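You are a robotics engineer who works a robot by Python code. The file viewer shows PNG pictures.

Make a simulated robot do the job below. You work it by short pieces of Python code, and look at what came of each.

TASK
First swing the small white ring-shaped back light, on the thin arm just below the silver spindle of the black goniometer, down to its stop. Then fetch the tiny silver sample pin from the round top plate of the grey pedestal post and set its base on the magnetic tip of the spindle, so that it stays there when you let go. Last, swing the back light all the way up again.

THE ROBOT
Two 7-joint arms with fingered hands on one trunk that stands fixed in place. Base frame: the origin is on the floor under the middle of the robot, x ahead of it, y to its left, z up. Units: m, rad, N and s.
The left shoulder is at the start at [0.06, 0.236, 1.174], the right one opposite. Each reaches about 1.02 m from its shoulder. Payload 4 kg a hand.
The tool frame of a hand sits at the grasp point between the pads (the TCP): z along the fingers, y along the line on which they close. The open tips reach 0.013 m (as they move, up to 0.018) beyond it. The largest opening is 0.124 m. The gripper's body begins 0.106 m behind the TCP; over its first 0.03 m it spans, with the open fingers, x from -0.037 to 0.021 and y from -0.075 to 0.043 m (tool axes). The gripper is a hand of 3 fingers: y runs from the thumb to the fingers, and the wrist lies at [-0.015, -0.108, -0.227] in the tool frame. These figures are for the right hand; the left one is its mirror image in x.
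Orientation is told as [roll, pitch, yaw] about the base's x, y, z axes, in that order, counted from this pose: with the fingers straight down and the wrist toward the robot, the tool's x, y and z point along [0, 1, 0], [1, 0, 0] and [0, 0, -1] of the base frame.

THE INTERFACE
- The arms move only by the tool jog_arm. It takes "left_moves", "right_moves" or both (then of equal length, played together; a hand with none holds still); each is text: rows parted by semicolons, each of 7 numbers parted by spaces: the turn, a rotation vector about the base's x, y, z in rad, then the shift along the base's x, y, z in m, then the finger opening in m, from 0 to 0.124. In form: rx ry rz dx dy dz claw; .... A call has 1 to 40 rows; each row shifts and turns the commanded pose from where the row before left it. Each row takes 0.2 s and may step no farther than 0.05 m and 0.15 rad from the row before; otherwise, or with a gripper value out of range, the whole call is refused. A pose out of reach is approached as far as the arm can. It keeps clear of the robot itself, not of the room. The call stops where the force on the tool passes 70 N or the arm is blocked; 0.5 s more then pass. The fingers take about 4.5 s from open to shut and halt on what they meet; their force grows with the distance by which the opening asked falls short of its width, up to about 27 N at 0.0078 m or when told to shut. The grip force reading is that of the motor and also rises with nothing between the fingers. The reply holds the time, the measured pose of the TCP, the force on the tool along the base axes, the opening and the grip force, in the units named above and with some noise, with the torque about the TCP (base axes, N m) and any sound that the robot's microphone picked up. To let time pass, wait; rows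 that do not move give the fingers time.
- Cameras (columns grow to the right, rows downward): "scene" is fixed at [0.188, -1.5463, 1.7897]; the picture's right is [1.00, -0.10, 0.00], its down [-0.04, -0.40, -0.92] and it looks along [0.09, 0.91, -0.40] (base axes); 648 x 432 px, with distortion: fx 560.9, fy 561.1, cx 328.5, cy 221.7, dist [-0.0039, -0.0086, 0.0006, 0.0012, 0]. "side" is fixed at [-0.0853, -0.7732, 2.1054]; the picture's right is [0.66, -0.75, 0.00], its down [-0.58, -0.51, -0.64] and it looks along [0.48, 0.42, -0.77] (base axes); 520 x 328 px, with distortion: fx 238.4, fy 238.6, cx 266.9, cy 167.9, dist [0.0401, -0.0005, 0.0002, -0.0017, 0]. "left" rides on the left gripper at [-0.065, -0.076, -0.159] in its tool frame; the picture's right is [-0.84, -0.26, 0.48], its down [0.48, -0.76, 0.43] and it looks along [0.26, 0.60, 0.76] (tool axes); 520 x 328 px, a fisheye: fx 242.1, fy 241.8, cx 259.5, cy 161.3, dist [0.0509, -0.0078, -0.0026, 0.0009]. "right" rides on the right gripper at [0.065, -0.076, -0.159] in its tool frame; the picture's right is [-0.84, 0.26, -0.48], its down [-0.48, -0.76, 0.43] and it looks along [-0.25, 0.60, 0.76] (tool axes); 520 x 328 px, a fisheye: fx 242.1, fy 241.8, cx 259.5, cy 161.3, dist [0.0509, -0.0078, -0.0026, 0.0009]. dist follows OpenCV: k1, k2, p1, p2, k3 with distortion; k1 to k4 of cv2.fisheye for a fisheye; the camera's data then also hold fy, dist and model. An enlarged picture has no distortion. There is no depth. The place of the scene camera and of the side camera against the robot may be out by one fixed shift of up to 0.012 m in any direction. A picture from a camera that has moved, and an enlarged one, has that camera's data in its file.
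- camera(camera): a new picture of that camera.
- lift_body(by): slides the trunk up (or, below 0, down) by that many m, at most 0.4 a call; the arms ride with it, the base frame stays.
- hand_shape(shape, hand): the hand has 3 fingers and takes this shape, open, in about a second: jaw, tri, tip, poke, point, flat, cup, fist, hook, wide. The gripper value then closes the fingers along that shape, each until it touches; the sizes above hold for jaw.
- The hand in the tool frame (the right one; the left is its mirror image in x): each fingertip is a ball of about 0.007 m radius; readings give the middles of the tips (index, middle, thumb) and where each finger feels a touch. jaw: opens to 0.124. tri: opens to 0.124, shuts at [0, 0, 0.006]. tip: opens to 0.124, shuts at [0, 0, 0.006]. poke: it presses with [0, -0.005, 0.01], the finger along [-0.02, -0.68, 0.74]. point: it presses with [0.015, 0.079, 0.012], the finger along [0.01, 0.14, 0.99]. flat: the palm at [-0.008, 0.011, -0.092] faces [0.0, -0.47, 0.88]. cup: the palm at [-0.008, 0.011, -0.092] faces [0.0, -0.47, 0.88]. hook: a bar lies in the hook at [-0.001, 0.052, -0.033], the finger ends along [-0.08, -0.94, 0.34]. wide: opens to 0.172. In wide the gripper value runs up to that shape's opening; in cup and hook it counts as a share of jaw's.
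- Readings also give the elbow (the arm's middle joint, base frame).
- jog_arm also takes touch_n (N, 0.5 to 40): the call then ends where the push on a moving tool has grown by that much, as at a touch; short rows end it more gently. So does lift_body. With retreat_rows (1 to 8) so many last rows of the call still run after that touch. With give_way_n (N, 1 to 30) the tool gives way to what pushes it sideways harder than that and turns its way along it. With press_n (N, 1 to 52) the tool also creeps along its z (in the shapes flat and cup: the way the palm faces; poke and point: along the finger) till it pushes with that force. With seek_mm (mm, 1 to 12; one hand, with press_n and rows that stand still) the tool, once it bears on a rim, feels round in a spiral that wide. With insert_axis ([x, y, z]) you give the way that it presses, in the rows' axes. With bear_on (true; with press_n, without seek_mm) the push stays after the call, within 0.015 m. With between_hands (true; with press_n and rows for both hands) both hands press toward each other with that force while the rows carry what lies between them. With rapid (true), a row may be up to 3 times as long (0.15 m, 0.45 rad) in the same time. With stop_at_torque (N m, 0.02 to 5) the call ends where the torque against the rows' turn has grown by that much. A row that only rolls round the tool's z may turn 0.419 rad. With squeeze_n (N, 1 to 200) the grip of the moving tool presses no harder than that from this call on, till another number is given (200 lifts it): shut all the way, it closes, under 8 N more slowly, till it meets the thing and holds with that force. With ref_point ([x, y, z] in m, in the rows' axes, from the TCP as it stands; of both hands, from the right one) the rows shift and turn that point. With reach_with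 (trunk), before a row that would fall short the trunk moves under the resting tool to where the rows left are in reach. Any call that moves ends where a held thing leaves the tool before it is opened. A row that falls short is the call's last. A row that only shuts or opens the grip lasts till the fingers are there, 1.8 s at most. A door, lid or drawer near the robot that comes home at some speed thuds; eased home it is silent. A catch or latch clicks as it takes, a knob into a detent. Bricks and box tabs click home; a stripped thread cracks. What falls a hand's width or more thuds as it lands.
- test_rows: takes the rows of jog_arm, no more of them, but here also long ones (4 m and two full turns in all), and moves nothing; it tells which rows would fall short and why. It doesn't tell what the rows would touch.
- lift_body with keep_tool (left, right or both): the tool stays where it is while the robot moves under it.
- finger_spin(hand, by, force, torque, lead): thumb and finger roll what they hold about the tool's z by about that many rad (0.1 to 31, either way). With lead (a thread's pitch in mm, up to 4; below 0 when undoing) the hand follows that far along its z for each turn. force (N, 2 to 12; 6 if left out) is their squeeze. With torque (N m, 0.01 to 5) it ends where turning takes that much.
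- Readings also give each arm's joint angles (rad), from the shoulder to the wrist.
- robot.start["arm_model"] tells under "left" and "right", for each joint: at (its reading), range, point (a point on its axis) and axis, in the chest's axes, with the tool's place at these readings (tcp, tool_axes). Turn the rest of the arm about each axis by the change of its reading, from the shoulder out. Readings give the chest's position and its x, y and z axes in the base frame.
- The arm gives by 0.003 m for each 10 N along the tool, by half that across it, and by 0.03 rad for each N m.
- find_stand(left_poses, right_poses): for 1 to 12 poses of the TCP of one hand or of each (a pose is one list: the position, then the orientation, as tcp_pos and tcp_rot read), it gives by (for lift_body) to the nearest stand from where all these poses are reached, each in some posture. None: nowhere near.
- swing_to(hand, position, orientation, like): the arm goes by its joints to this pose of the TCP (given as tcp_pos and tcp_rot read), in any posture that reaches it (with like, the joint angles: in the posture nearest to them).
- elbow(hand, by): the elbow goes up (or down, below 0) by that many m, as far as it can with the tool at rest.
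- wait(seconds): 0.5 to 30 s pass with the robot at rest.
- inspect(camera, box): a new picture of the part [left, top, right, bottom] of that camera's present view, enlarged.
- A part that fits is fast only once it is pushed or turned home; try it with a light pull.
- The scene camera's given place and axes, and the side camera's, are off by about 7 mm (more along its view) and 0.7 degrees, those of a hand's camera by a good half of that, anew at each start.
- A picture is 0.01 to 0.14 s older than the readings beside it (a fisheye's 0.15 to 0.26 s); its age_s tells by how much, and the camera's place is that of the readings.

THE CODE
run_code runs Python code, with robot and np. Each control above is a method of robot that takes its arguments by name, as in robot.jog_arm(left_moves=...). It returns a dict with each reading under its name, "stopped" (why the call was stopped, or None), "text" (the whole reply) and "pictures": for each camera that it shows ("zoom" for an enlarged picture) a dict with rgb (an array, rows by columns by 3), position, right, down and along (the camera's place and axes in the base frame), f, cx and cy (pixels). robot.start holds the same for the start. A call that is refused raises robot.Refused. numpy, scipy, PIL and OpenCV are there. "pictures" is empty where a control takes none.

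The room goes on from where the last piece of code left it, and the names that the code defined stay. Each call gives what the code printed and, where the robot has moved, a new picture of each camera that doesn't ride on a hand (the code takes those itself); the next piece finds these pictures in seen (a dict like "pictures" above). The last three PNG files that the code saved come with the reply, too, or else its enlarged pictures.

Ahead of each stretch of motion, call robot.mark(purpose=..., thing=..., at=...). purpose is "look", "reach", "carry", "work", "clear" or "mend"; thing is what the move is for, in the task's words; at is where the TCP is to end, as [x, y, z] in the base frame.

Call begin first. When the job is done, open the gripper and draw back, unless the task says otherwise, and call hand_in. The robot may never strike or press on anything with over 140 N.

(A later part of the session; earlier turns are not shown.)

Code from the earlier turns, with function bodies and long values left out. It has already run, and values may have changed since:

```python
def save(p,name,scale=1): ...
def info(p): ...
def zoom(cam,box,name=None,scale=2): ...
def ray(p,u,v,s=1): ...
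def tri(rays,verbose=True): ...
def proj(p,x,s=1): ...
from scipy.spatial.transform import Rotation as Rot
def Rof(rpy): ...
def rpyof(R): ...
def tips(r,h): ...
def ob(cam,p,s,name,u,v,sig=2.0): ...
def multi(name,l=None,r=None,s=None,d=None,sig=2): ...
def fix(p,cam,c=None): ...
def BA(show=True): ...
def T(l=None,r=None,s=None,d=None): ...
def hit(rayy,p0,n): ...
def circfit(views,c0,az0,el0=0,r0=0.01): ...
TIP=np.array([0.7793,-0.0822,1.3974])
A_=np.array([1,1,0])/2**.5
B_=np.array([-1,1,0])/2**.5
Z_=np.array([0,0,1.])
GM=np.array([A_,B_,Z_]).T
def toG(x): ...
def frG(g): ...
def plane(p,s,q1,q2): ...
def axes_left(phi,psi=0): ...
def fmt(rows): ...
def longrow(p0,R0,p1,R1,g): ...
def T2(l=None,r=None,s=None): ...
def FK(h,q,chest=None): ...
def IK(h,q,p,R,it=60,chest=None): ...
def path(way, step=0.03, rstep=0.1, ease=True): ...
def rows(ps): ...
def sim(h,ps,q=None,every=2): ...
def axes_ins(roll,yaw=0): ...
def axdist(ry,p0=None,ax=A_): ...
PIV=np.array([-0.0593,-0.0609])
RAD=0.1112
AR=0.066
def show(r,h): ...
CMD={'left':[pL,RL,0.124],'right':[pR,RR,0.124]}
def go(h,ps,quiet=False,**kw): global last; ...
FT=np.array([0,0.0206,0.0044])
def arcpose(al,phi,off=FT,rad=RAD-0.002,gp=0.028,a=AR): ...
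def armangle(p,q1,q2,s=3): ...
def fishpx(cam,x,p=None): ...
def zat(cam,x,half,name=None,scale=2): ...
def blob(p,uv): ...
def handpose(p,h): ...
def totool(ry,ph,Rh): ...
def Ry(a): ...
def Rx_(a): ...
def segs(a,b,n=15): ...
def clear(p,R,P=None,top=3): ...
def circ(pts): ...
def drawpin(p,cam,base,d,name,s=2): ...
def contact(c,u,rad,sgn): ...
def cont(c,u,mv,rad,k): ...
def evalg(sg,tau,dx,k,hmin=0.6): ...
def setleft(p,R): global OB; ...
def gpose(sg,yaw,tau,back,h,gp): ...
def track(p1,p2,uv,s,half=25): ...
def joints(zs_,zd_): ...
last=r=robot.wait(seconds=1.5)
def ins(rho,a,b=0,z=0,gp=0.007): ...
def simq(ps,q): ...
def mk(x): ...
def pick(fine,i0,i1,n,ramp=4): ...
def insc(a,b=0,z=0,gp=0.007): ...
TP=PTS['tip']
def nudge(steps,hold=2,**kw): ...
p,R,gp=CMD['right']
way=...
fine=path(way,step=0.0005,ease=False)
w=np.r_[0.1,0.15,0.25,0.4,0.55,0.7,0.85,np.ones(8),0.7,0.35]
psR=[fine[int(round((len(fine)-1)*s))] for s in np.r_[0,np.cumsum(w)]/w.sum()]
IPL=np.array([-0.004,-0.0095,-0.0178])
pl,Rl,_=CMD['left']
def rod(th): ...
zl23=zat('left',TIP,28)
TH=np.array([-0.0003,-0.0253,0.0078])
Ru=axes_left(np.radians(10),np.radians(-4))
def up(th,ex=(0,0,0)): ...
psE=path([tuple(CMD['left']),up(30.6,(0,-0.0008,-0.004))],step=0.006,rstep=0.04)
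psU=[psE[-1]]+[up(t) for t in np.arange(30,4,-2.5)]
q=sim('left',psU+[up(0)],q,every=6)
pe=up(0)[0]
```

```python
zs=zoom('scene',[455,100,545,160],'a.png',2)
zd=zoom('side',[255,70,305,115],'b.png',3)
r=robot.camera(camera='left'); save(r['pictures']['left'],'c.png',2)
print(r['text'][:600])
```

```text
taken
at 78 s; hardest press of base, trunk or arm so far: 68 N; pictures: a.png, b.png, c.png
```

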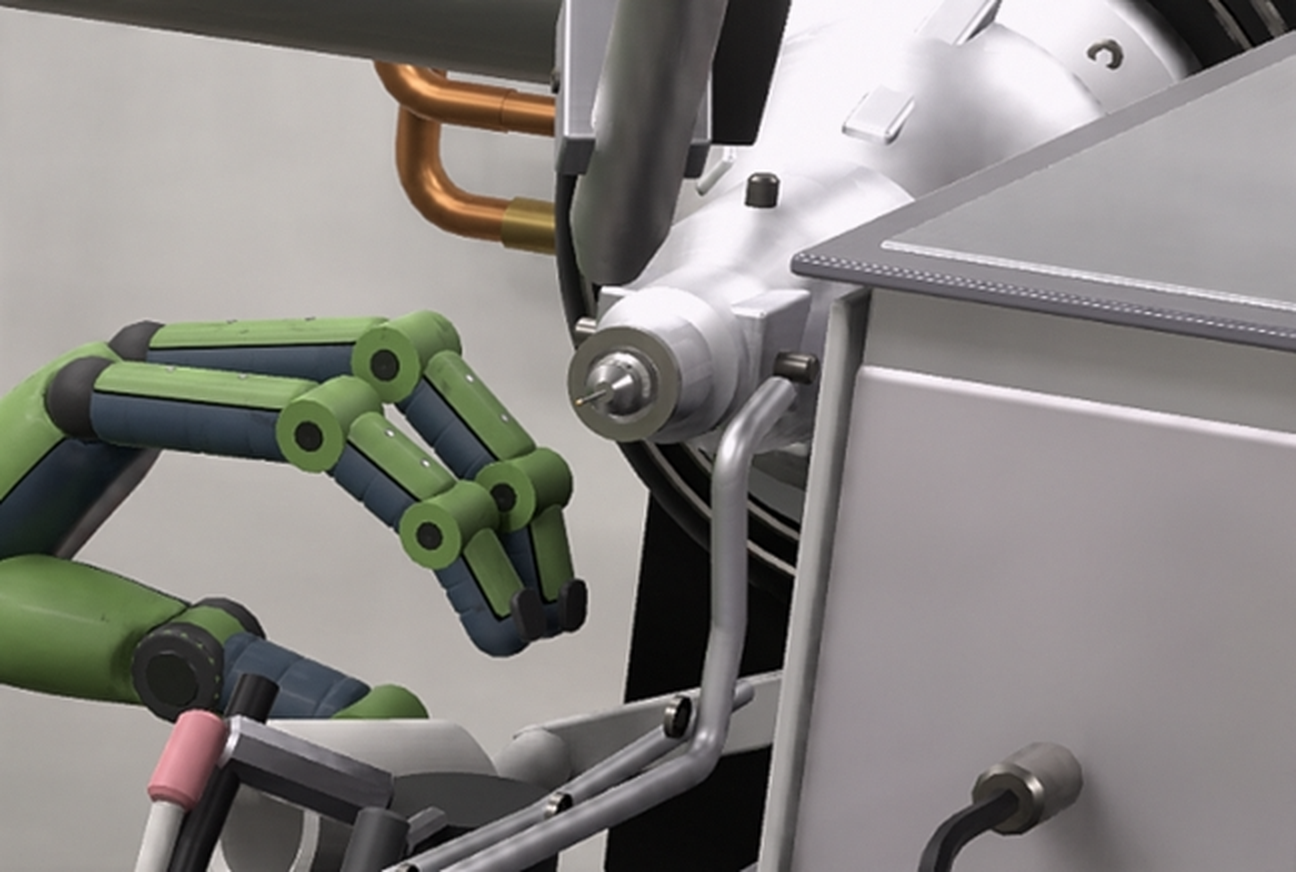

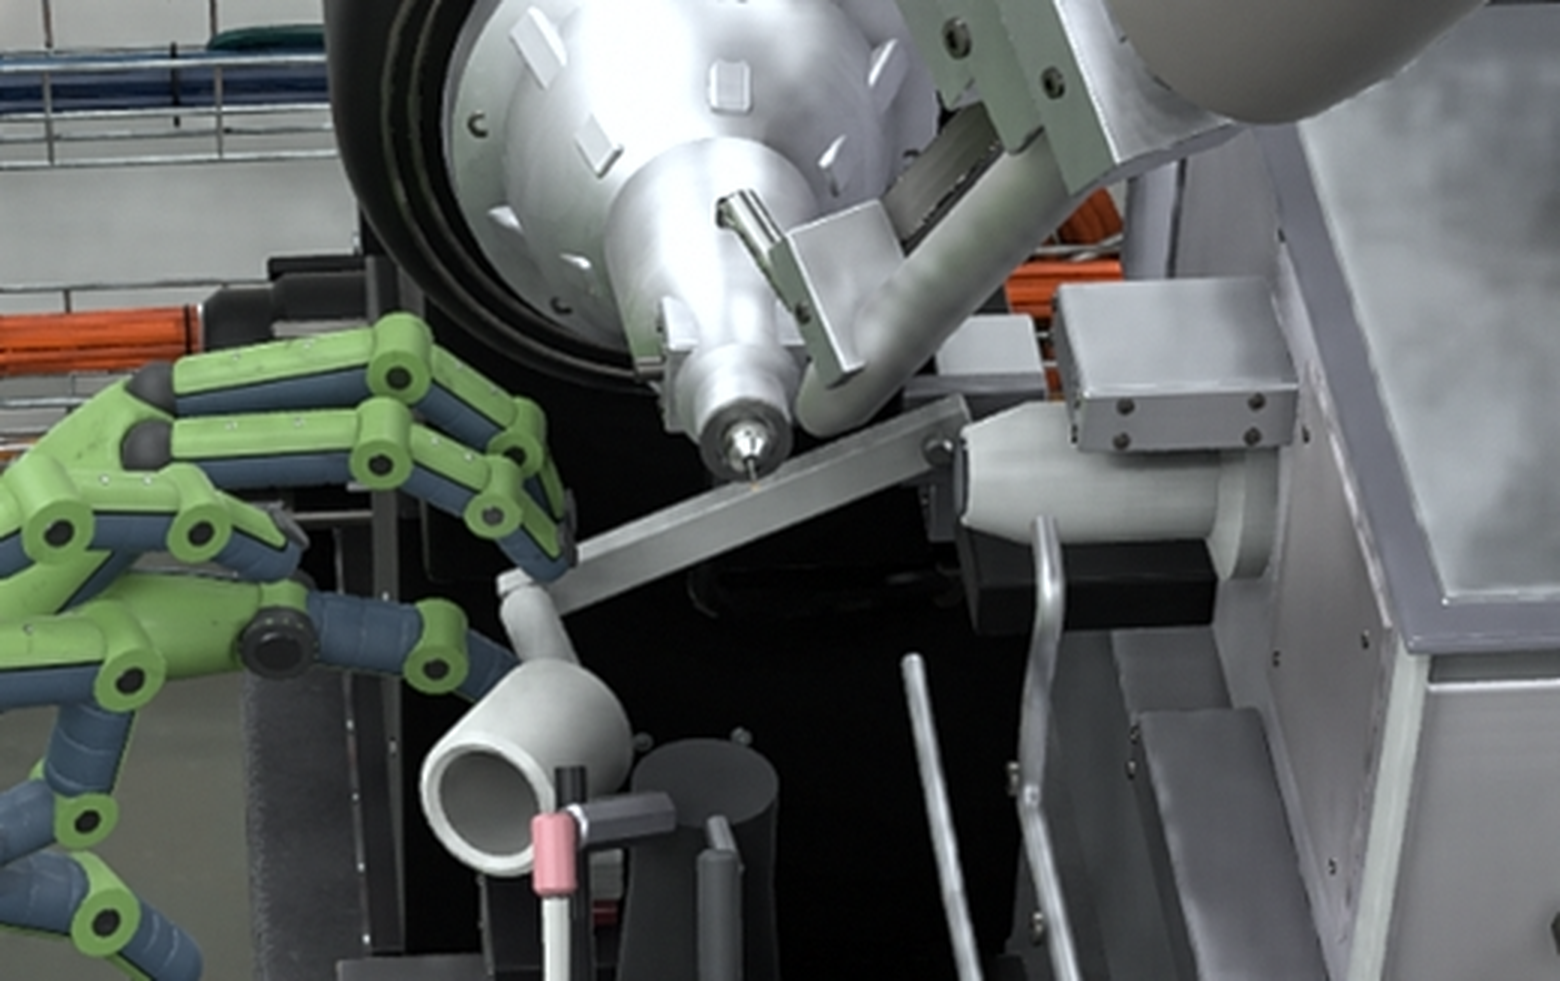

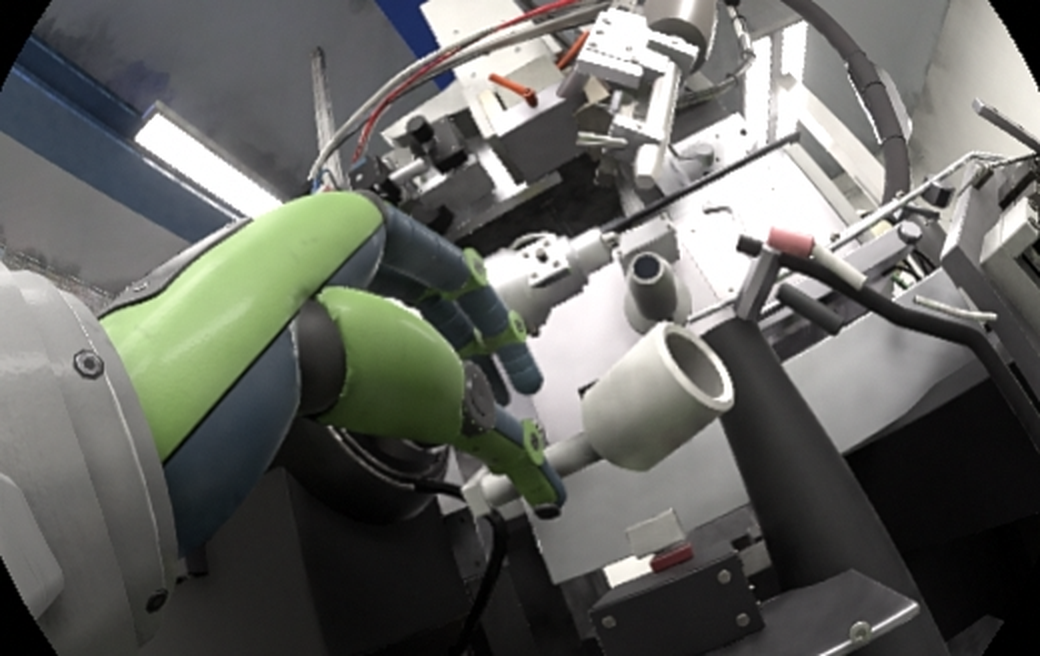

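```python
print(armangle(zd,(570,611),(915,481)))
p0=CMD['left'][0].copy(); R0=CMD['left'][1].copy()
print('nominal vs now', [ (th,np.round(toG(up(th)[0])-toG(p0),4)) for th in (20,21,22,23)])
th0=21.5
def rel(th,ex): return (frG(toG(p0)+rod(th)-rod(th0)+np.array([0,ex,0])),Ru,0.034)
ths=np.linspace(th0,3,11)
psV=[(p0,Ru,0.034)]+[rel(th,0.0008+0.0012*(th0-th)/(th0-3)) for th in ths[1:]]
print(fmt(rows(psV)))
q=sim('left',psV)
print(toG(psV[-1][0]+Ru@TH), rod(3))
```

```text
21.39192385760342
nominal vs now [(20, array([-0.0002, -0.0033,  0.0001])), (21, array([-0.0002, -0.004 , -0.0017])), (22, array([-0.0002, -0.0047, -0.0035])), (23, array([-0.0002, -0.0054, -0.0053]))]
0.00000 0.00000 0.00000 -0.00154 0.00154 0.00336 0.03400; 0.00000 0.00000 0.00000 -0.00090 0.00090 0.00340 0.03400; 0.00000 0.00000 0.00000 -0.00082 0.00082 0.00344 0.03400; 0.00000 0.00000 0.00000 -0.00074 0.00074 0.00347 0.03400; 0.00000 0.00000 0.00000 -0.00066 0.00066 0.00350 0.03400; 0.00000 0.00000 0.00000 -0.00058 0.00058 0.00352 0.03400; 0.00000 0.00000 0.00000 -0.00050 0.00050 0.00354 0.03400; 0.00000 0.00000 0.00000 -0.00042 0.00042 0.00356 0.03400; 0.00000 0.00000 0.00000 -0.00034 0.00034 0.00357 0.03400; 0.00000 0.00000 0.00000 -0.00026 0.00026 0.00358 0.03400
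0 [-0.34  0.53 -0.16  1.35  2.19  0.9  -2.38] elb [0.283 0.281 1.284] wr [0.643 0.193 1.24 ] 0.0
2 [-0.34  0.52 -0.16  1.34  2.18  0.89 -2.36] elb [0.28  0.282 1.286] wr [0.641 0.196 1.247] 0.0
4 [-0.34  0.51 -0.16  1.34  2.17  0.88 -2.35] elb [0.278 0.283 1.288] wr [0.639 0.197 1.254] 0.0
6 [-0.34  0.5  -0.16  1.33  2.16  0.87 -2.33] elb [0.276 0.284 1.289] wr [0.638 0.198 1.261] 0.0
8 [-0.34  0.5  -0.16  1.31  2.15  0.86 -2.32] elb [0.274 0.284 1.29 ] wr [0.637 0.199 1.268] 0.0
10 [-0.35  0.5  -0.16  1.3   2.13  0.85 -2.3 ] elb [0.273 0.284 1.291] wr [0.637 0.2   1.275] 0.0
[ 0.0662  0.0567 -0.0819] [ 0.066   0.0517 -0.0663]
at 78 s; hardest press of base, trunk or arm so far: 68 N; pictures: none, as the robot has not moved
```

```python
pp=psE+psU[1:]
for i,(p,R,g) in enumerate(pp): print(i,np.round(toG(p),4),np.round(toG(p+R@TH),4))
print('meas',toG(p0))
print(Rot.from_matrix(R0@Ru.T).as_rotvec())
```

```text
0 [ 0.0661  0.0581 -0.1123] [ 0.0659  0.059  -0.1388]
1 [ 0.0662  0.0567 -0.1123] [ 0.0659  0.0573 -0.1388]
2 [ 0.0662  0.0539 -0.1124] [ 0.0659  0.0539 -0.1389]
3 [ 0.0663  0.0498 -0.1126] [ 0.0659  0.049  -0.1391]
4 [ 0.0664  0.0458 -0.1127] [ 0.066   0.0442 -0.1392]
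5 [ 0.0664  0.0417 -0.1129] [ 0.066   0.0393 -0.1392]
6 [ 0.0665  0.0389 -0.113 ] [ 0.066   0.0359 -0.1393]
7 [ 0.0665  0.0375 -0.113 ] [ 0.066   0.0342 -0.1393]
8 [ 0.0665  0.0389 -0.108 ] [ 0.066   0.0356 -0.1343]
9 [ 0.0665  0.0412 -0.1038] [ 0.066   0.0379 -0.13  ]
10 [ 0.0665  0.0433 -0.0994] [ 0.066   0.0401 -0.1257]
11 [ 0.0665  0.0453 -0.095 ] [ 0.066   0.042  -0.1213]
12 [ 0.0665  0.0471 -0.0905] [ 0.066   0.0438 -0.1167]
13 [ 0.0665  0.0486 -0.0859] [ 0.066   0.0454 -0.1121]
14 [ 0.0665  0.05   -0.0812] [ 0.066   0.0467 -0.1075]
15 [ 0.0665  0.0511 -0.0765] [ 0.066   0.0479 -0.1028]
16 [ 0.0665  0.0521 -0.0717] [ 0.066   0.0488 -0.098 ]
17 [ 0.0665  0.0528 -0.0669] [ 0.066   0.0495 -0.0932]
18 [ 0.0665  0.0533 -0.0621] [ 0.066   0.0501 -0.0884]
meas [ 0.0668  0.0503 -0.0906]
[ 0.0064  0.0112 -0.0004]
at 78 s; hardest press of base, trunk or arm so far: 68 N; pictures: none, as the robot has not moved
```

```python
th0=21.4
def exb(th): return 0.0010+0.0055*np.radians(th0-max(th,0))
ths=[20.2,18.3,16.2,14.1,12,9.9,7.8,5.8,4.1,2.8,2.0]
psV=[(p0,Ru,0.034)]+[rel(th,exb(th)) for th in ths]
robot.mark(purpose='work',thing='back light',at=[float(x) for x in rel(0,exb(0))[0]])
r=go('left',psV,touch_n=9)
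print(r.get('left_touch'))
zs=zoom('scene',[455,100,545,160],'a.png',2)
zd=zoom('side',[255,70,305,115],'b.png',3)
r2=robot.camera(camera='left'); save(r2['pictures']['left'],'c.png',2)
```

```text
t 80.8 stopped None
  tcp_pos [0.7837, 0.0095, 1.3448]
  tcp_rot [-0.016, -1.385, -0.842]
  contact_force [-2.0, 1.4, -2.5]
  moment [0.03, 0.08, 0.01]
  finger_gap 0.0337
  grip_force 0.0
  fingertips [[-0.0076, 0.0226, 0.0049], [0.0091, 0.0235, 0.0044], [-0.0004, -0.0248, 0.0084]]
  joint angles [-0.349, 0.489, -0.159, 1.293, 2.108, 0.831, -2.269]
  elbow [0.2717, 0.2837, 1.2915]
  tipsG [[0.0598, 0.0533, -0.0313], [0.0765, 0.0524, -0.0303], [0.0672, 0.0581, -0.0785]] chest [0.0014, 0.0004, 0.9552]
  + left_touch [None, None, [0.0012, -0.0198, 0.0118]]
  + left joints allow a turn about the tool's z of [1.222, -2.793]
  + hardest press of base, trunk or arm so far 68 N
  + stops so far 1
  err [0.0002 0.0015 0.0013] [ 0.0066  0.0096 -0.0025]
[None, None, [0.0012, -0.0198, 0.0118]]
at 81 s; hardest press of base, trunk or arm so far: 68 N; pictures: scene, side, a.png, b.png, c.png
```

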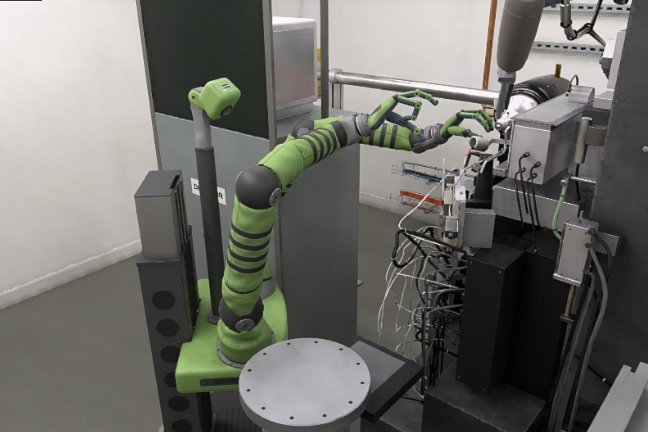

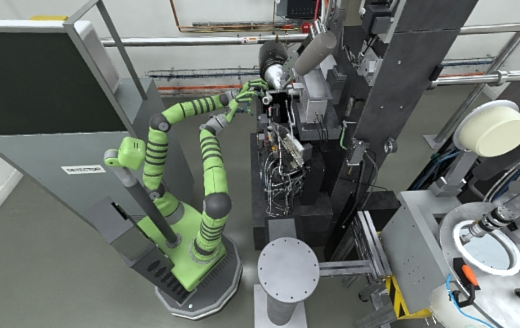

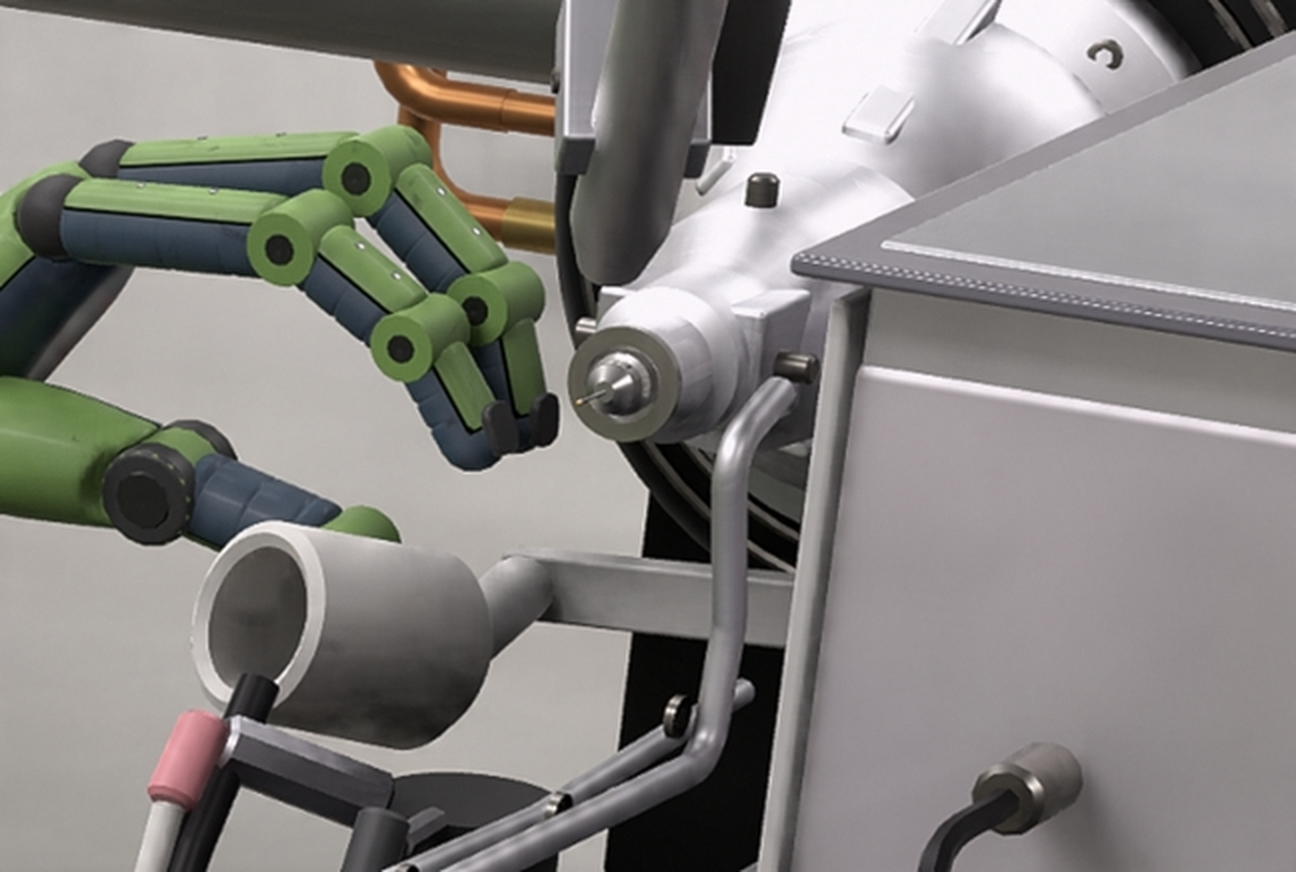

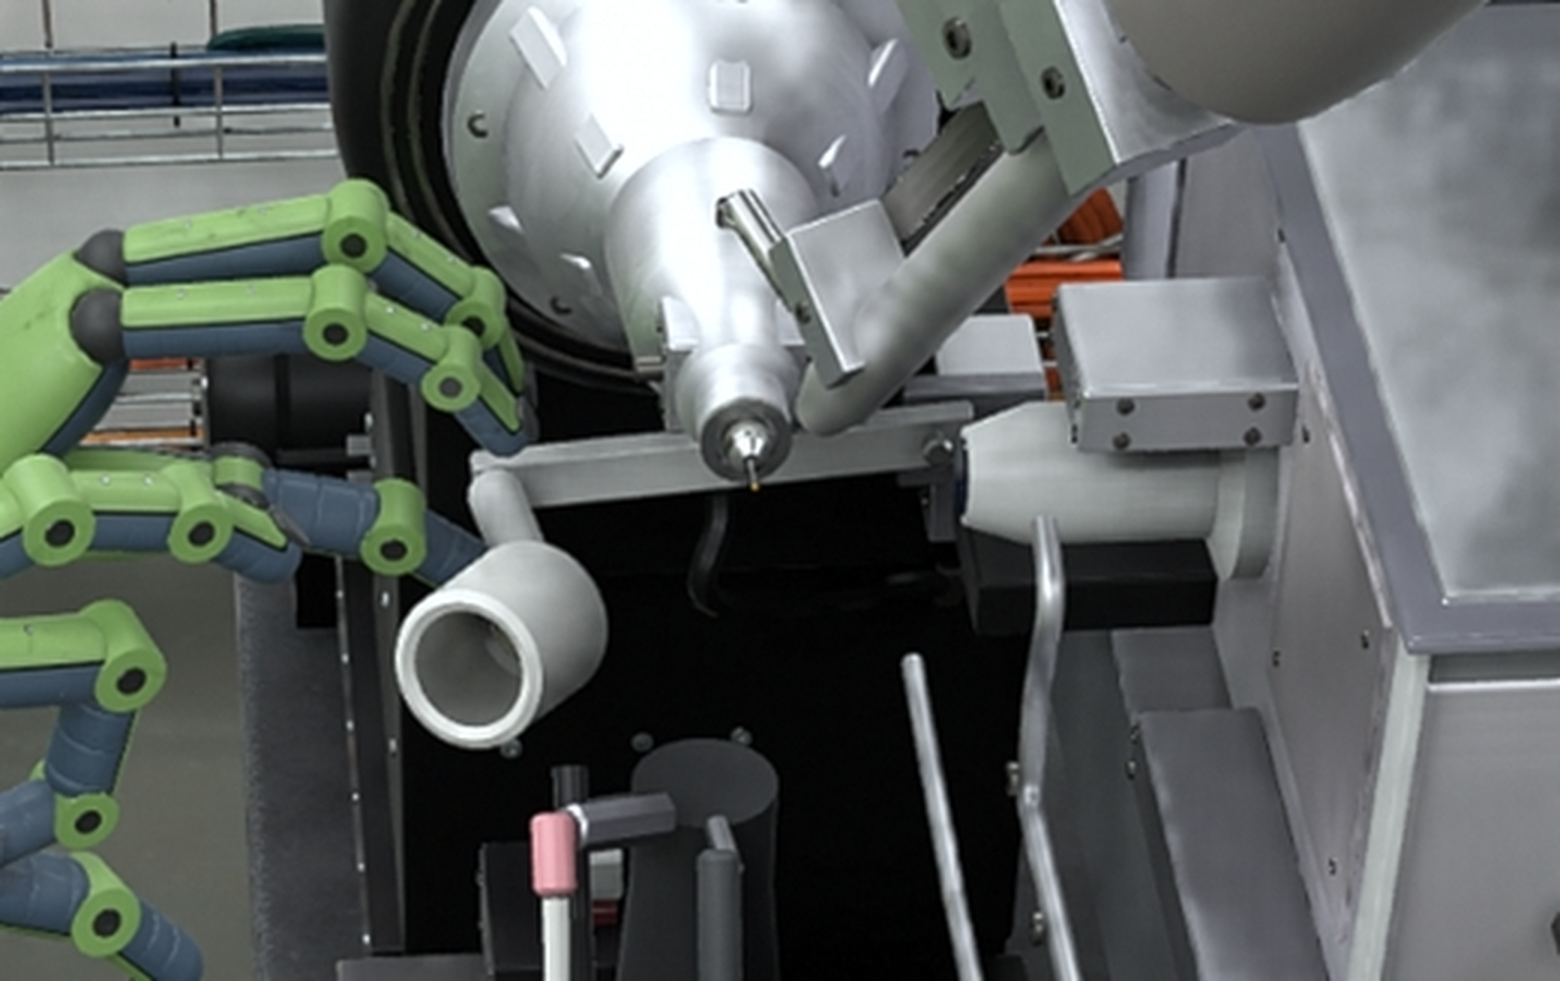

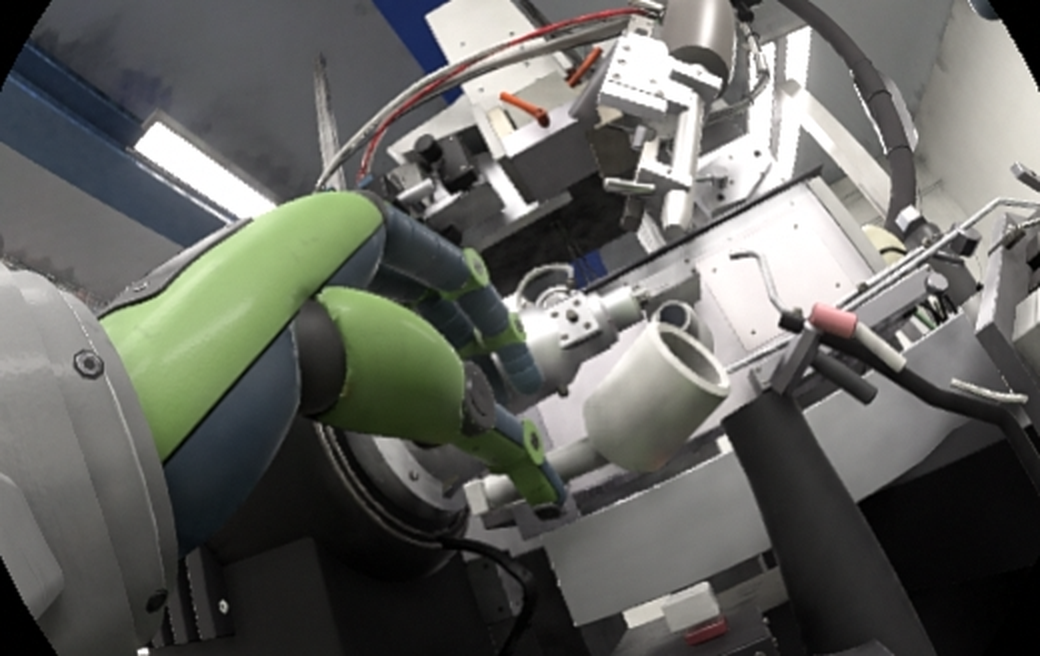

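```python
print(armangle(zd,(535,507),(915,471)))
pc=CMD['left'][0].copy()
dz=np.cumsum([0.002,0.002,0.0015,0.0012,0.001,0.0008,0.0008,0.0008,0.0008,0.0008,0.0008])
psW=[(pc,Ru,0.034)]+[(pc+Z_*d-B_*0.0008*min(d/0.0055,1),Ru,0.034) for d in dz]
r=go('left',psW,touch_n=5)
zs=zoom('scene',[455,100,545,160],'a.png',2)
zd=zoom('side',[255,70,305,115],'b.png',3)
r2=robot.camera(camera='left'); save(r2['pictures']['left'],'c.png',2)
```

```text
3.629318058942397
t 83.2 stopped None
  tcp_pos [0.784, 0.009, 1.3547]
  tcp_rot [-0.024, -1.381, -0.832]
  contact_force [-4.7, 3.1, -6.2]
  moment [0.09, 0.17, 0.0]
  finger_gap 0.0349
  grip_force 0.1
  fingertips [[-0.0076, 0.0226, 0.0049], [0.0091, 0.0235, 0.0044], [-0.0003, -0.0265, 0.0081]]
  joint angles [-0.354, 0.489, -0.157, 1.265, 2.086, 0.81, -2.236]
  elbow [0.2668, 0.2847, 1.2924]
  tipsG [[0.0597, 0.0526, -0.0214], [0.0764, 0.0518, -0.0205], [0.0672, 0.0582, -0.0703]] chest [0.0013, 0.0005, 0.9552]
  + left_touch [None, None, [0.0011, -0.0217, 0.0108]]
  + left joints allow a turn about the tool's z of [1.047, -2.618]
  + hardest press of base, trunk or arm so far 68 N
  + stops so far 1
  err [-0.0001  0.0016 -0.0013] [ 0.0085  0.0134 -0.0004]
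at 83 s; hardest press of base, trunk or arm so far: 68 N; pictures: scene, side, a.png, b.png, c.png
```

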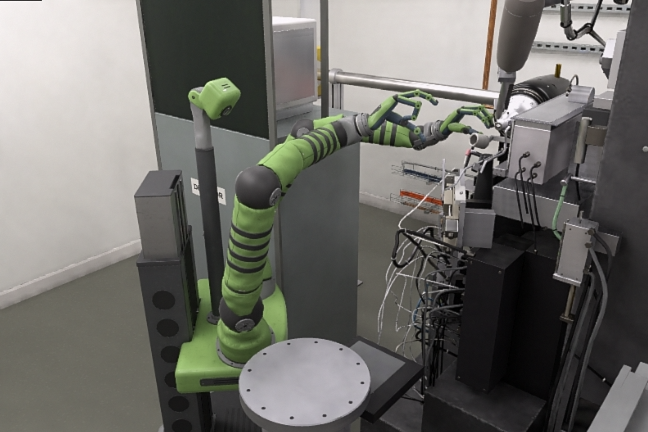

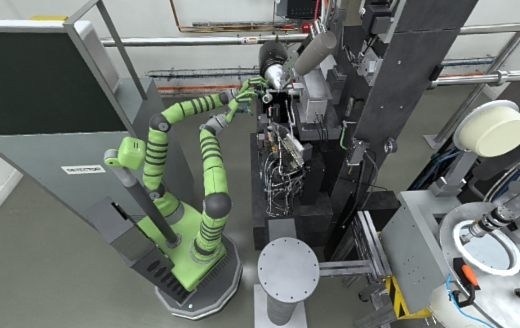

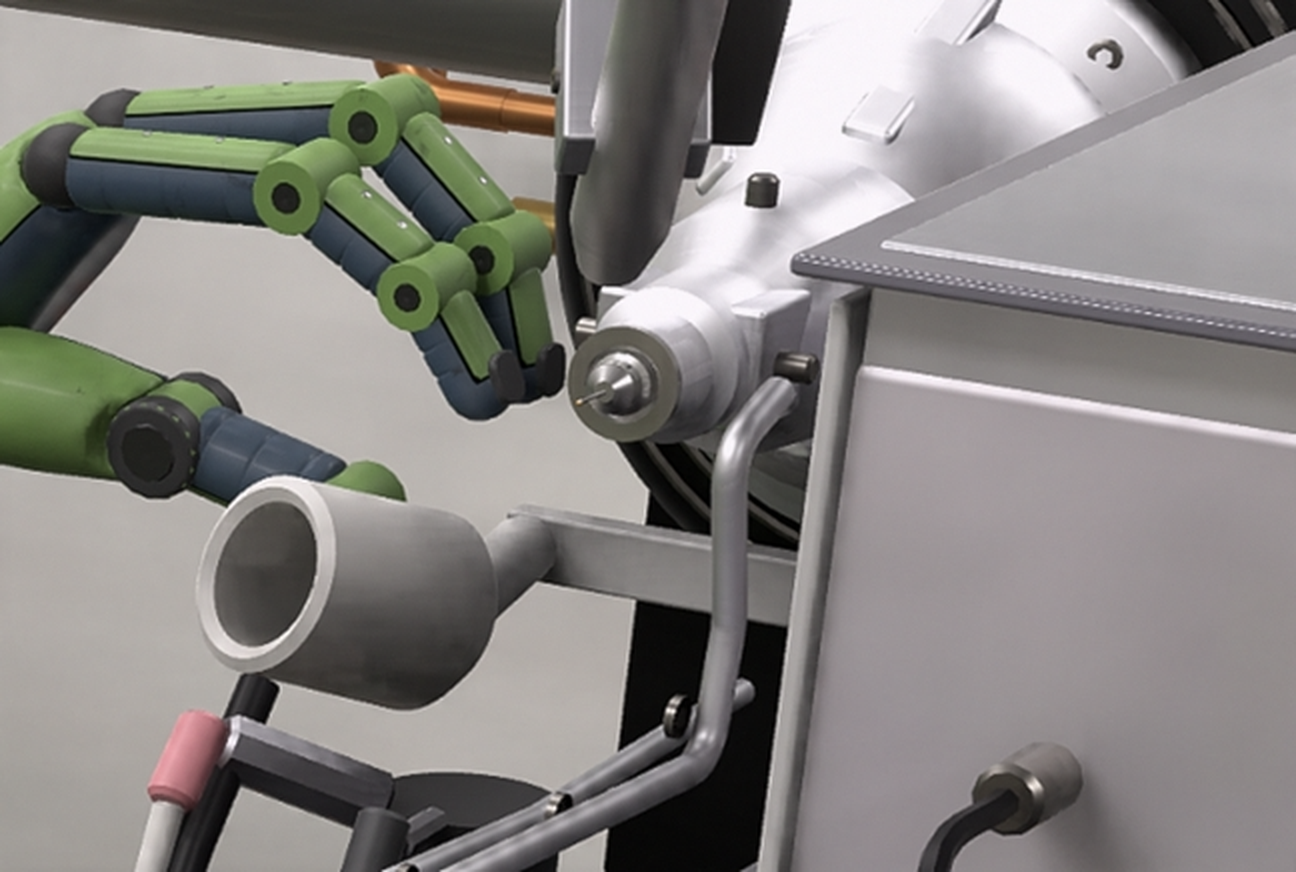

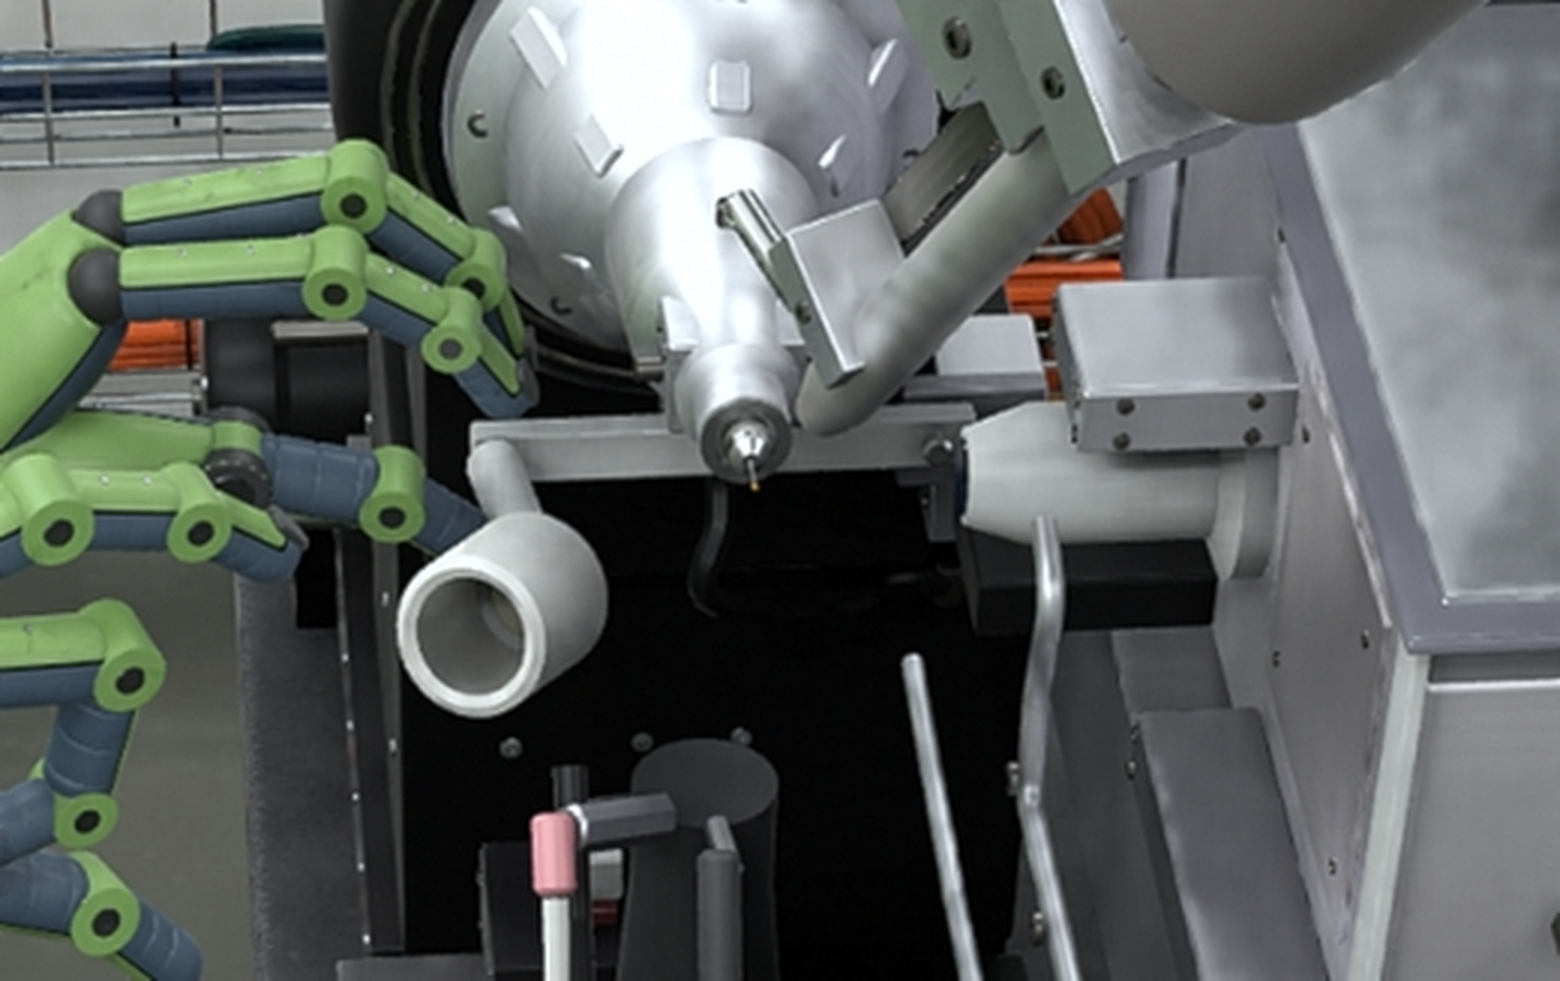

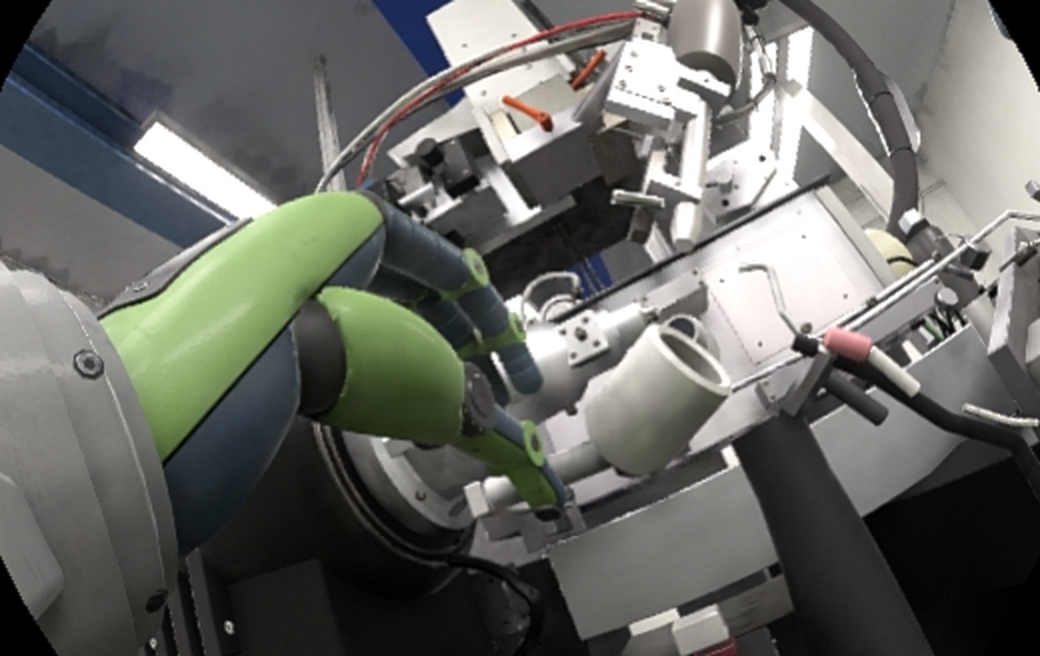

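```python
pc=CMD['left'][0].copy()
D=lambda a,b,z: pc+A_*a+B_*b+Z_*z
for (a,b,z,phi,psi) in [(-0.0,0.09,-0.005,10,15),(-0.02,0.10,-0.005,10,20),(-0.03,0.11,-0.005,10,25),(0.0,0.11,-0.005,10,25),(0.0,0.12,0.0,10,30)]:
    Re=axes_left(np.radians(phi),np.radians(psi))
    Rm=axes_left(np.radians(10),np.radians(-4+(psi+4)*0.2))
    way=[(pc,Ru,0.034),(D(0,0.009,-0.005),Ru,0.036),(D(0,0.04,-0.008),Rm,0.05),(D(a,b,z),Re,0.09)]
    ps=path(way,0.016,0.08)
    print(a,b,z,phi,psi,len(ps)); sim('left',ps,every=3)
```

```text
-0.0 0.09 -0.005 10 15 9
0 [-0.35  0.5  -0.15  1.27  2.11  0.82 -2.26] elb [0.272 0.283 1.291] wr [0.637 0.2   1.289] 0.0
3 [-0.35  0.41 -0.16  1.41  2.16  0.84 -2.35] elb [0.245 0.299 1.304] wr [0.609 0.216 1.281] 0.0
6 [-0.43  0.25 -0.19  1.64  2.46  0.74 -2.72] elb [0.186 0.319 1.326] wr [0.541 0.211 1.283] 0.0
8 [-0.47  0.2  -0.2   1.71  2.61  0.71 -2.9 ] elb [0.167 0.324 1.33 ] wr [0.518 0.205 1.284] 0.0
-0.02 0.1 -0.005 10 20 10
0 [-0.35  0.5  -0.15  1.27  2.11  0.82 -2.26] elb [0.272 0.283 1.291] wr [0.637 0.2   1.289] 0.0
3 [-0.35  0.41 -0.16  1.41  2.17  0.83 -2.37] elb [0.244 0.299 1.305] wr [0.607 0.214 1.281] 0.0
6 [-0.45  0.24 -0.19  1.66  2.5   0.73 -2.77] elb [0.183 0.318 1.327] wr [0.535 0.203 1.283] 0.0
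9 [-1.05  0.2  -0.78  1.8   2.81  0.74 -3.  ] elb [0.136 0.296 1.343] wr [0.486 0.18  1.284] 0.0012
-0.03 0.11 -0.005 10 25 11
0 [-0.35  0.5  -0.15  1.27  2.11  0.82 -2.26] elb [0.272 0.283 1.291] wr [0.637 0.2   1.289] 0.0
3 [-0.36  0.41 -0.16  1.42  2.19  0.82 -2.38] elb [0.243 0.299 1.305] wr [0.606 0.213 1.281] 0.0
6 [-0.46  0.24 -0.19  1.66  2.54  0.73 -2.81] elb [0.182 0.317 1.327] wr [0.533 0.198 1.283] 0.0
9 [-1.48  0.32 -1.28  1.84  2.86  0.78 -2.91] elb [0.111 0.241 1.352] wr [0.47  0.166 1.284] 0.0101
10 [-1.59  0.49 -1.52  1.85  2.86  0.81 -2.71] elb [0.095 0.177 1.349] wr [0.463 0.161 1.284] 0.0104
0.0 0.11 -0.005 10 25 11
0 [-0.35  0.5  -0.15  1.27  2.11  0.82 -2.26] elb [0.272 0.283 1.291] wr [0.637 0.2   1.289] 0.0
3 [-0.36  0.41 -0.16  1.42  2.19  0.82 -2.38] elb [0.243 0.299 1.305] wr [0.606 0.212 1.281] 0.0
6 [-0.45  0.25 -0.19  1.65  2.51  0.73 -2.78] elb [0.186 0.317 1.326] wr [0.539 0.204 1.283] 0.0
9 [-1.18  0.23 -0.95  1.79  2.86  0.75 -3.  ] elb [0.134 0.28  1.346] wr [0.49  0.185 1.284] 0.0002
10 [-1.34  0.28 -1.16  1.8   2.86  0.76 -2.96] elb [0.124 0.258 1.349] wr [0.484 0.182 1.284] 0.007
0.0 0.12 0.0 10 30 12
0 [-0.35  0.5  -0.15  1.27  2.11  0.82 -2.26] elb [0.272 0.283 1.291] wr [0.637 0.2   1.289] 0.0
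3 [-0.36  0.4  -0.16  1.42  2.2   0.82 -2.4 ] elb [0.242 0.299 1.306] wr [0.604 0.211 1.281] 0.0
6 [-0.46  0.25 -0.2   1.65  2.56  0.72 -2.82] elb [0.184 0.316 1.327] wr [0.537 0.2   1.284] 0.0
9 [-1.37  0.31 -1.21  1.79  2.86  0.76 -2.93] elb [0.123 0.247 1.35 ] wr [0.485 0.179 1.288] 0.0106
11 [-1.54  0.75 -1.72  1.83  2.86  0.83 -2.41] elb [0.107 0.087 1.323] wr [0.469 0.17  1.289] 0.0126
at 83 s; hardest press of base, trunk or arm so far: 68 N; pictures: none, as the robot has not moved
```

```python
import itertools
POST=np.array([0.178,0.40]); d0=np.linalg.norm(np.array([0.186,0.336])-POST)
def mk(a,b,z,phi,psi):
    Re=axes_left(np.radians(phi),np.radians(psi))
    Rm=axes_left(np.radians(10+(phi-10)*0.2),np.radians(-4+(psi+4)*0.2))
    return path([(pc,Ru,0.034),(D(0,0.009,-0.005),Ru,0.036),(D(a*0.05,0.038,-0.007+0.1*z),Rm,0.05),(D(a,b,z),Re,0.09)],0.016,0.08)
res=[]
for c in itertools.product([0,-0.03,-0.05],[0.07,0.09],[-0.02,0.0,0.03],[0,10,20],[-12,-4,6]):
    ps=mk(*c); q=np.array(last['left_joint angles']); m=1;em=0
    for p,R,g in ps:
        q,e=IK('left',q,p,R);P=FK('left',q)[2]; m=min(m,np.linalg.norm(P[3][:2]-POST)-d0);em=max(em,e)
    res.append((round(m,4),c,np.round(P[3],3),np.round(q,2),round(em,4)))
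for bb in (0.07,0.09):
    for x in sorted([x for x in res if x[1][1]==bb],key=lambda x:-x[0])[:10]: print(x)
    print()
print([x for x in res if x[1][2:]==(0.0,10,-4)])
```

```text
(np.float64(0.053), (0, 0.07, -0.02, 0, -12), array([0.261, 0.315, 1.292]), array([-0.23,  0.44, -0.14,  1.46,  2.17,  1.19, -2.3 ]), np.float64(0.0))
(np.float64(0.0524), (0, 0.07, 0.0, 0, -12), array([0.258, 0.314, 1.294]), array([-0.24,  0.43, -0.14,  1.42,  2.16,  1.15, -2.27]), np.float64(0.0))
(np.float64(0.0513), (0, 0.07, 0.03, 0, -12), array([0.255, 0.313, 1.296]), array([-0.26,  0.43, -0.13,  1.35,  2.14,  1.1 , -2.21]), np.float64(0.0))
(np.float64(0.0465), (0, 0.07, 0.03, 20, -12), array([0.244, 0.307, 1.303]), array([-0.33,  0.4 , -0.22,  1.16,  1.64,  0.9 , -1.74]), np.float64(0.0))
(np.float64(0.0455), (0, 0.07, 0.03, 10, -12), array([0.245, 0.313, 1.302]), array([-0.29,  0.4 , -0.17,  1.28,  1.92,  0.97, -2.01]), np.float64(0.0))
(np.float64(0.0443), (-0.03, 0.07, -0.02, 0, -12), array([0.245, 0.314, 1.301]), array([-0.27,  0.4 , -0.13,  1.54,  2.21,  1.17, -2.37]), np.float64(0.0))
(np.float64(0.0437), (0, 0.07, 0.0, 20, -12), array([0.24 , 0.312, 1.304]), array([-0.31,  0.39, -0.21,  1.26,  1.7 ,  0.91, -1.84]), np.float64(0.0))
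(np.float64(0.0434), (0, 0.07, 0.0, 10, -12), array([0.245, 0.315, 1.301]), array([-0.27,  0.4 , -0.17,  1.36,  1.96,  1.01, -2.09]), np.float64(0.0))
(np.float64(0.0431), (0, 0.07, -0.02, 10, -12), array([0.246, 0.317, 1.3  ]), array([-0.26,  0.4 , -0.17,  1.4 ,  1.98,  1.04, -2.14]), np.float64(0.0))
(np.float64(0.0427), (-0.03, 0.07, 0.0, 0, -12), array([0.242, 0.314, 1.303]), array([-0.28,  0.39, -0.12,  1.5 ,  2.19,  1.14, -2.33]), np.float64(0.0))

(np.float64(0.0382), (0, 0.09, -0.02, 0, -12), array([0.247, 0.323, 1.298]), array([-0.22,  0.4 , -0.14,  1.51,  2.17,  1.21, -2.3 ]), np.float64(0.0))
(np.float64(0.0367), (0, 0.09, 0.0, 0, -12), array([0.243, 0.323, 1.3  ]), array([-0.23,  0.39, -0.14,  1.47,  2.15,  1.17, -2.26]), np.float64(0.0))
(np.float64(0.036), (0, 0.09, 0.03, 0, -12), array([0.24 , 0.321, 1.302]), array([-0.25,  0.38, -0.14,  1.41,  2.13,  1.12, -2.21]), np.float64(0.0))
(np.float64(0.033), (0, 0.09, 0.03, 20, -12), array([0.228, 0.316, 1.309]), array([-0.32,  0.35, -0.22,  1.22,  1.64,  0.91, -1.75]), np.float64(0.0))
(np.float64(0.0297), (0, 0.09, 0.03, 10, -12), array([0.23 , 0.321, 1.307]), array([-0.28,  0.35, -0.18,  1.33,  1.91,  0.99, -2.01]), np.float64(0.0))
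(np.float64(0.0291), (-0.03, 0.09, -0.02, 0, -12), array([0.231, 0.323, 1.307]), array([-0.26,  0.36, -0.13,  1.59,  2.19,  1.19, -2.36]), np.float64(0.0))
(np.float64(0.0281), (0, 0.09, 0.0, 20, -12), array([0.225, 0.321, 1.31 ]), array([-0.3 ,  0.34, -0.21,  1.31,  1.7 ,  0.93, -1.85]), np.float64(0.0))
(np.float64(0.0278), (0, 0.09, 0.0, 10, -12), array([0.23 , 0.324, 1.306]), array([-0.26,  0.35, -0.18,  1.41,  1.95,  1.03, -2.09]), np.float64(0.0))
(np.float64(0.0277), (0, 0.09, -0.02, 10, -12), array([0.232, 0.325, 1.305]), array([-0.25,  0.36, -0.18,  1.45,  1.98,  1.06, -2.14]), np.float64(0.0))
(np.float64(0.0274), (-0.03, 0.09, 0.0, 0, -12), array([0.227, 0.322, 1.308]), array([-0.27,  0.35, -0.13,  1.55,  2.18,  1.16, -2.33]), np.float64(0.0))

[(np.float64(0.0282), (0, 0.07, 0.0, 10, -4), array([0.221, 0.318, 1.312]), array([-0.32,  0.33, -0.17,  1.47,  2.09,  0.89, -2.28]), np.float64(0.0)), (np.float64(0.0142), (0, 0.09, 0.0, 10, -4), array([0.206, 0.326, 1.317]), array([-0.31,  0.29, -0.18,  1.52,  2.08,  0.91, -2.27]), np.float64(0.0)), (np.float64(0.0214), (-0.03, 0.07, 0.0, 10, -4), array([0.205, 0.318, 1.319]), array([-0.36,  0.29, -0.16,  1.55,  2.14,  0.86, -2.35]), np.float64(0.0)), (np.float64(0.009), (-0.03, 0.09, 0.0, 10, -4), array([0.19 , 0.327, 1.322]), array([-0.35,  0.25, -0.16,  1.59,  2.13,  0.88, -2.35]), np.float64(0.0)), (np.float64(0.0183), (-0.05, 0.07, 0.0, 10, -4), array([0.195, 0.319, 1.323]), array([-0.39,  0.27, -0.15,  1.59,  2.18,  0.84, -2.4 ]), np.float64(0.0)), (np.float64(0.0073), (-0.05, 0.09, 0.0, 10, -4), array([0.18 , 0.328, 1.326]), array([-0.38,  0.22, -0.15,  1.64,  2.16,  0.86, -2.4 ]), np.float64(0.0))]
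at 83 s; hardest press of base, trunk or arm so far: 68 N; pictures: none, as the robot has not moved
```

```python
ps=mk(0,0.075,-0.008,7,-11)
sim('left',ps,every=2)
robot.mark(purpose='clear',thing='back light',at=[float(x) for x in ps[-1][0]])
r=go('left',ps)
zs=zoom('scene',[455,100,545,160],'a.png',2)
zd=zoom('side',[255,70,305,115],'b.png',3)
zat('scene',TP,12,'c.png',2)
```

```text
0 [-0.35  0.5  -0.15  1.27  2.11  0.82 -2.26] elb [0.272 0.283 1.291] wr [0.637 0.2   1.289] 0.0
2 [-0.34  0.46 -0.16  1.33  2.12  0.85 -2.28] elb [0.262 0.291 1.296] wr [0.627 0.21  1.283] 0.0
4 [-0.31  0.41 -0.16  1.4   2.09  0.92 -2.26] elb [0.247 0.306 1.302] wr [0.613 0.236 1.278] 0.0
6 [-0.27  0.39 -0.16  1.42  2.05  1.03 -2.2 ] elb [0.243 0.317 1.302] wr [0.611 0.261 1.27 ] 0.0
7 [-0.26  0.39 -0.16  1.43  2.05  1.05 -2.19] elb [0.242 0.319 1.302] wr [0.61  0.266 1.269] 0.0
t 86.0 stopped None
  tcp_pos [0.7324, 0.061, 1.3498]
  tcp_rot [-0.01, -1.44, -0.969]
  contact_force [-0.5, 0.0, -0.2]
  moment [-0.02, -0.01, -0.02]
  finger_gap 0.0904
  grip_force 0.0
  fingertips [[-0.0082, 0.052, 0.0045], [0.0097, 0.0527, 0.0047], [-0.0003, -0.0534, 0.004]]
  joint angles [-0.258, 0.384, -0.159, 1.417, 2.033, 1.044, -2.175]
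  elbow [0.2414, 0.3155, 1.3025]
  tipsG [[0.058, 0.125, 0.0034], [0.0755, 0.1212, 0.004], [0.0683, 0.1374, -0.1011]] chest [0.0014, 0.0003, 0.9552]
  + left joints allow a turn about the tool's z of [1.396, -3.316]
  + hardest press of base, trunk or arm so far 68 N
  + stops so far 1
  err [0.0014 0.0005 0.0018] [ 0.0064  0.0059 -0.0015]
at 86 s; hardest press of base, trunk or arm so far: 68 N; pictures: scene, side, a.png, b.png, c.png
```

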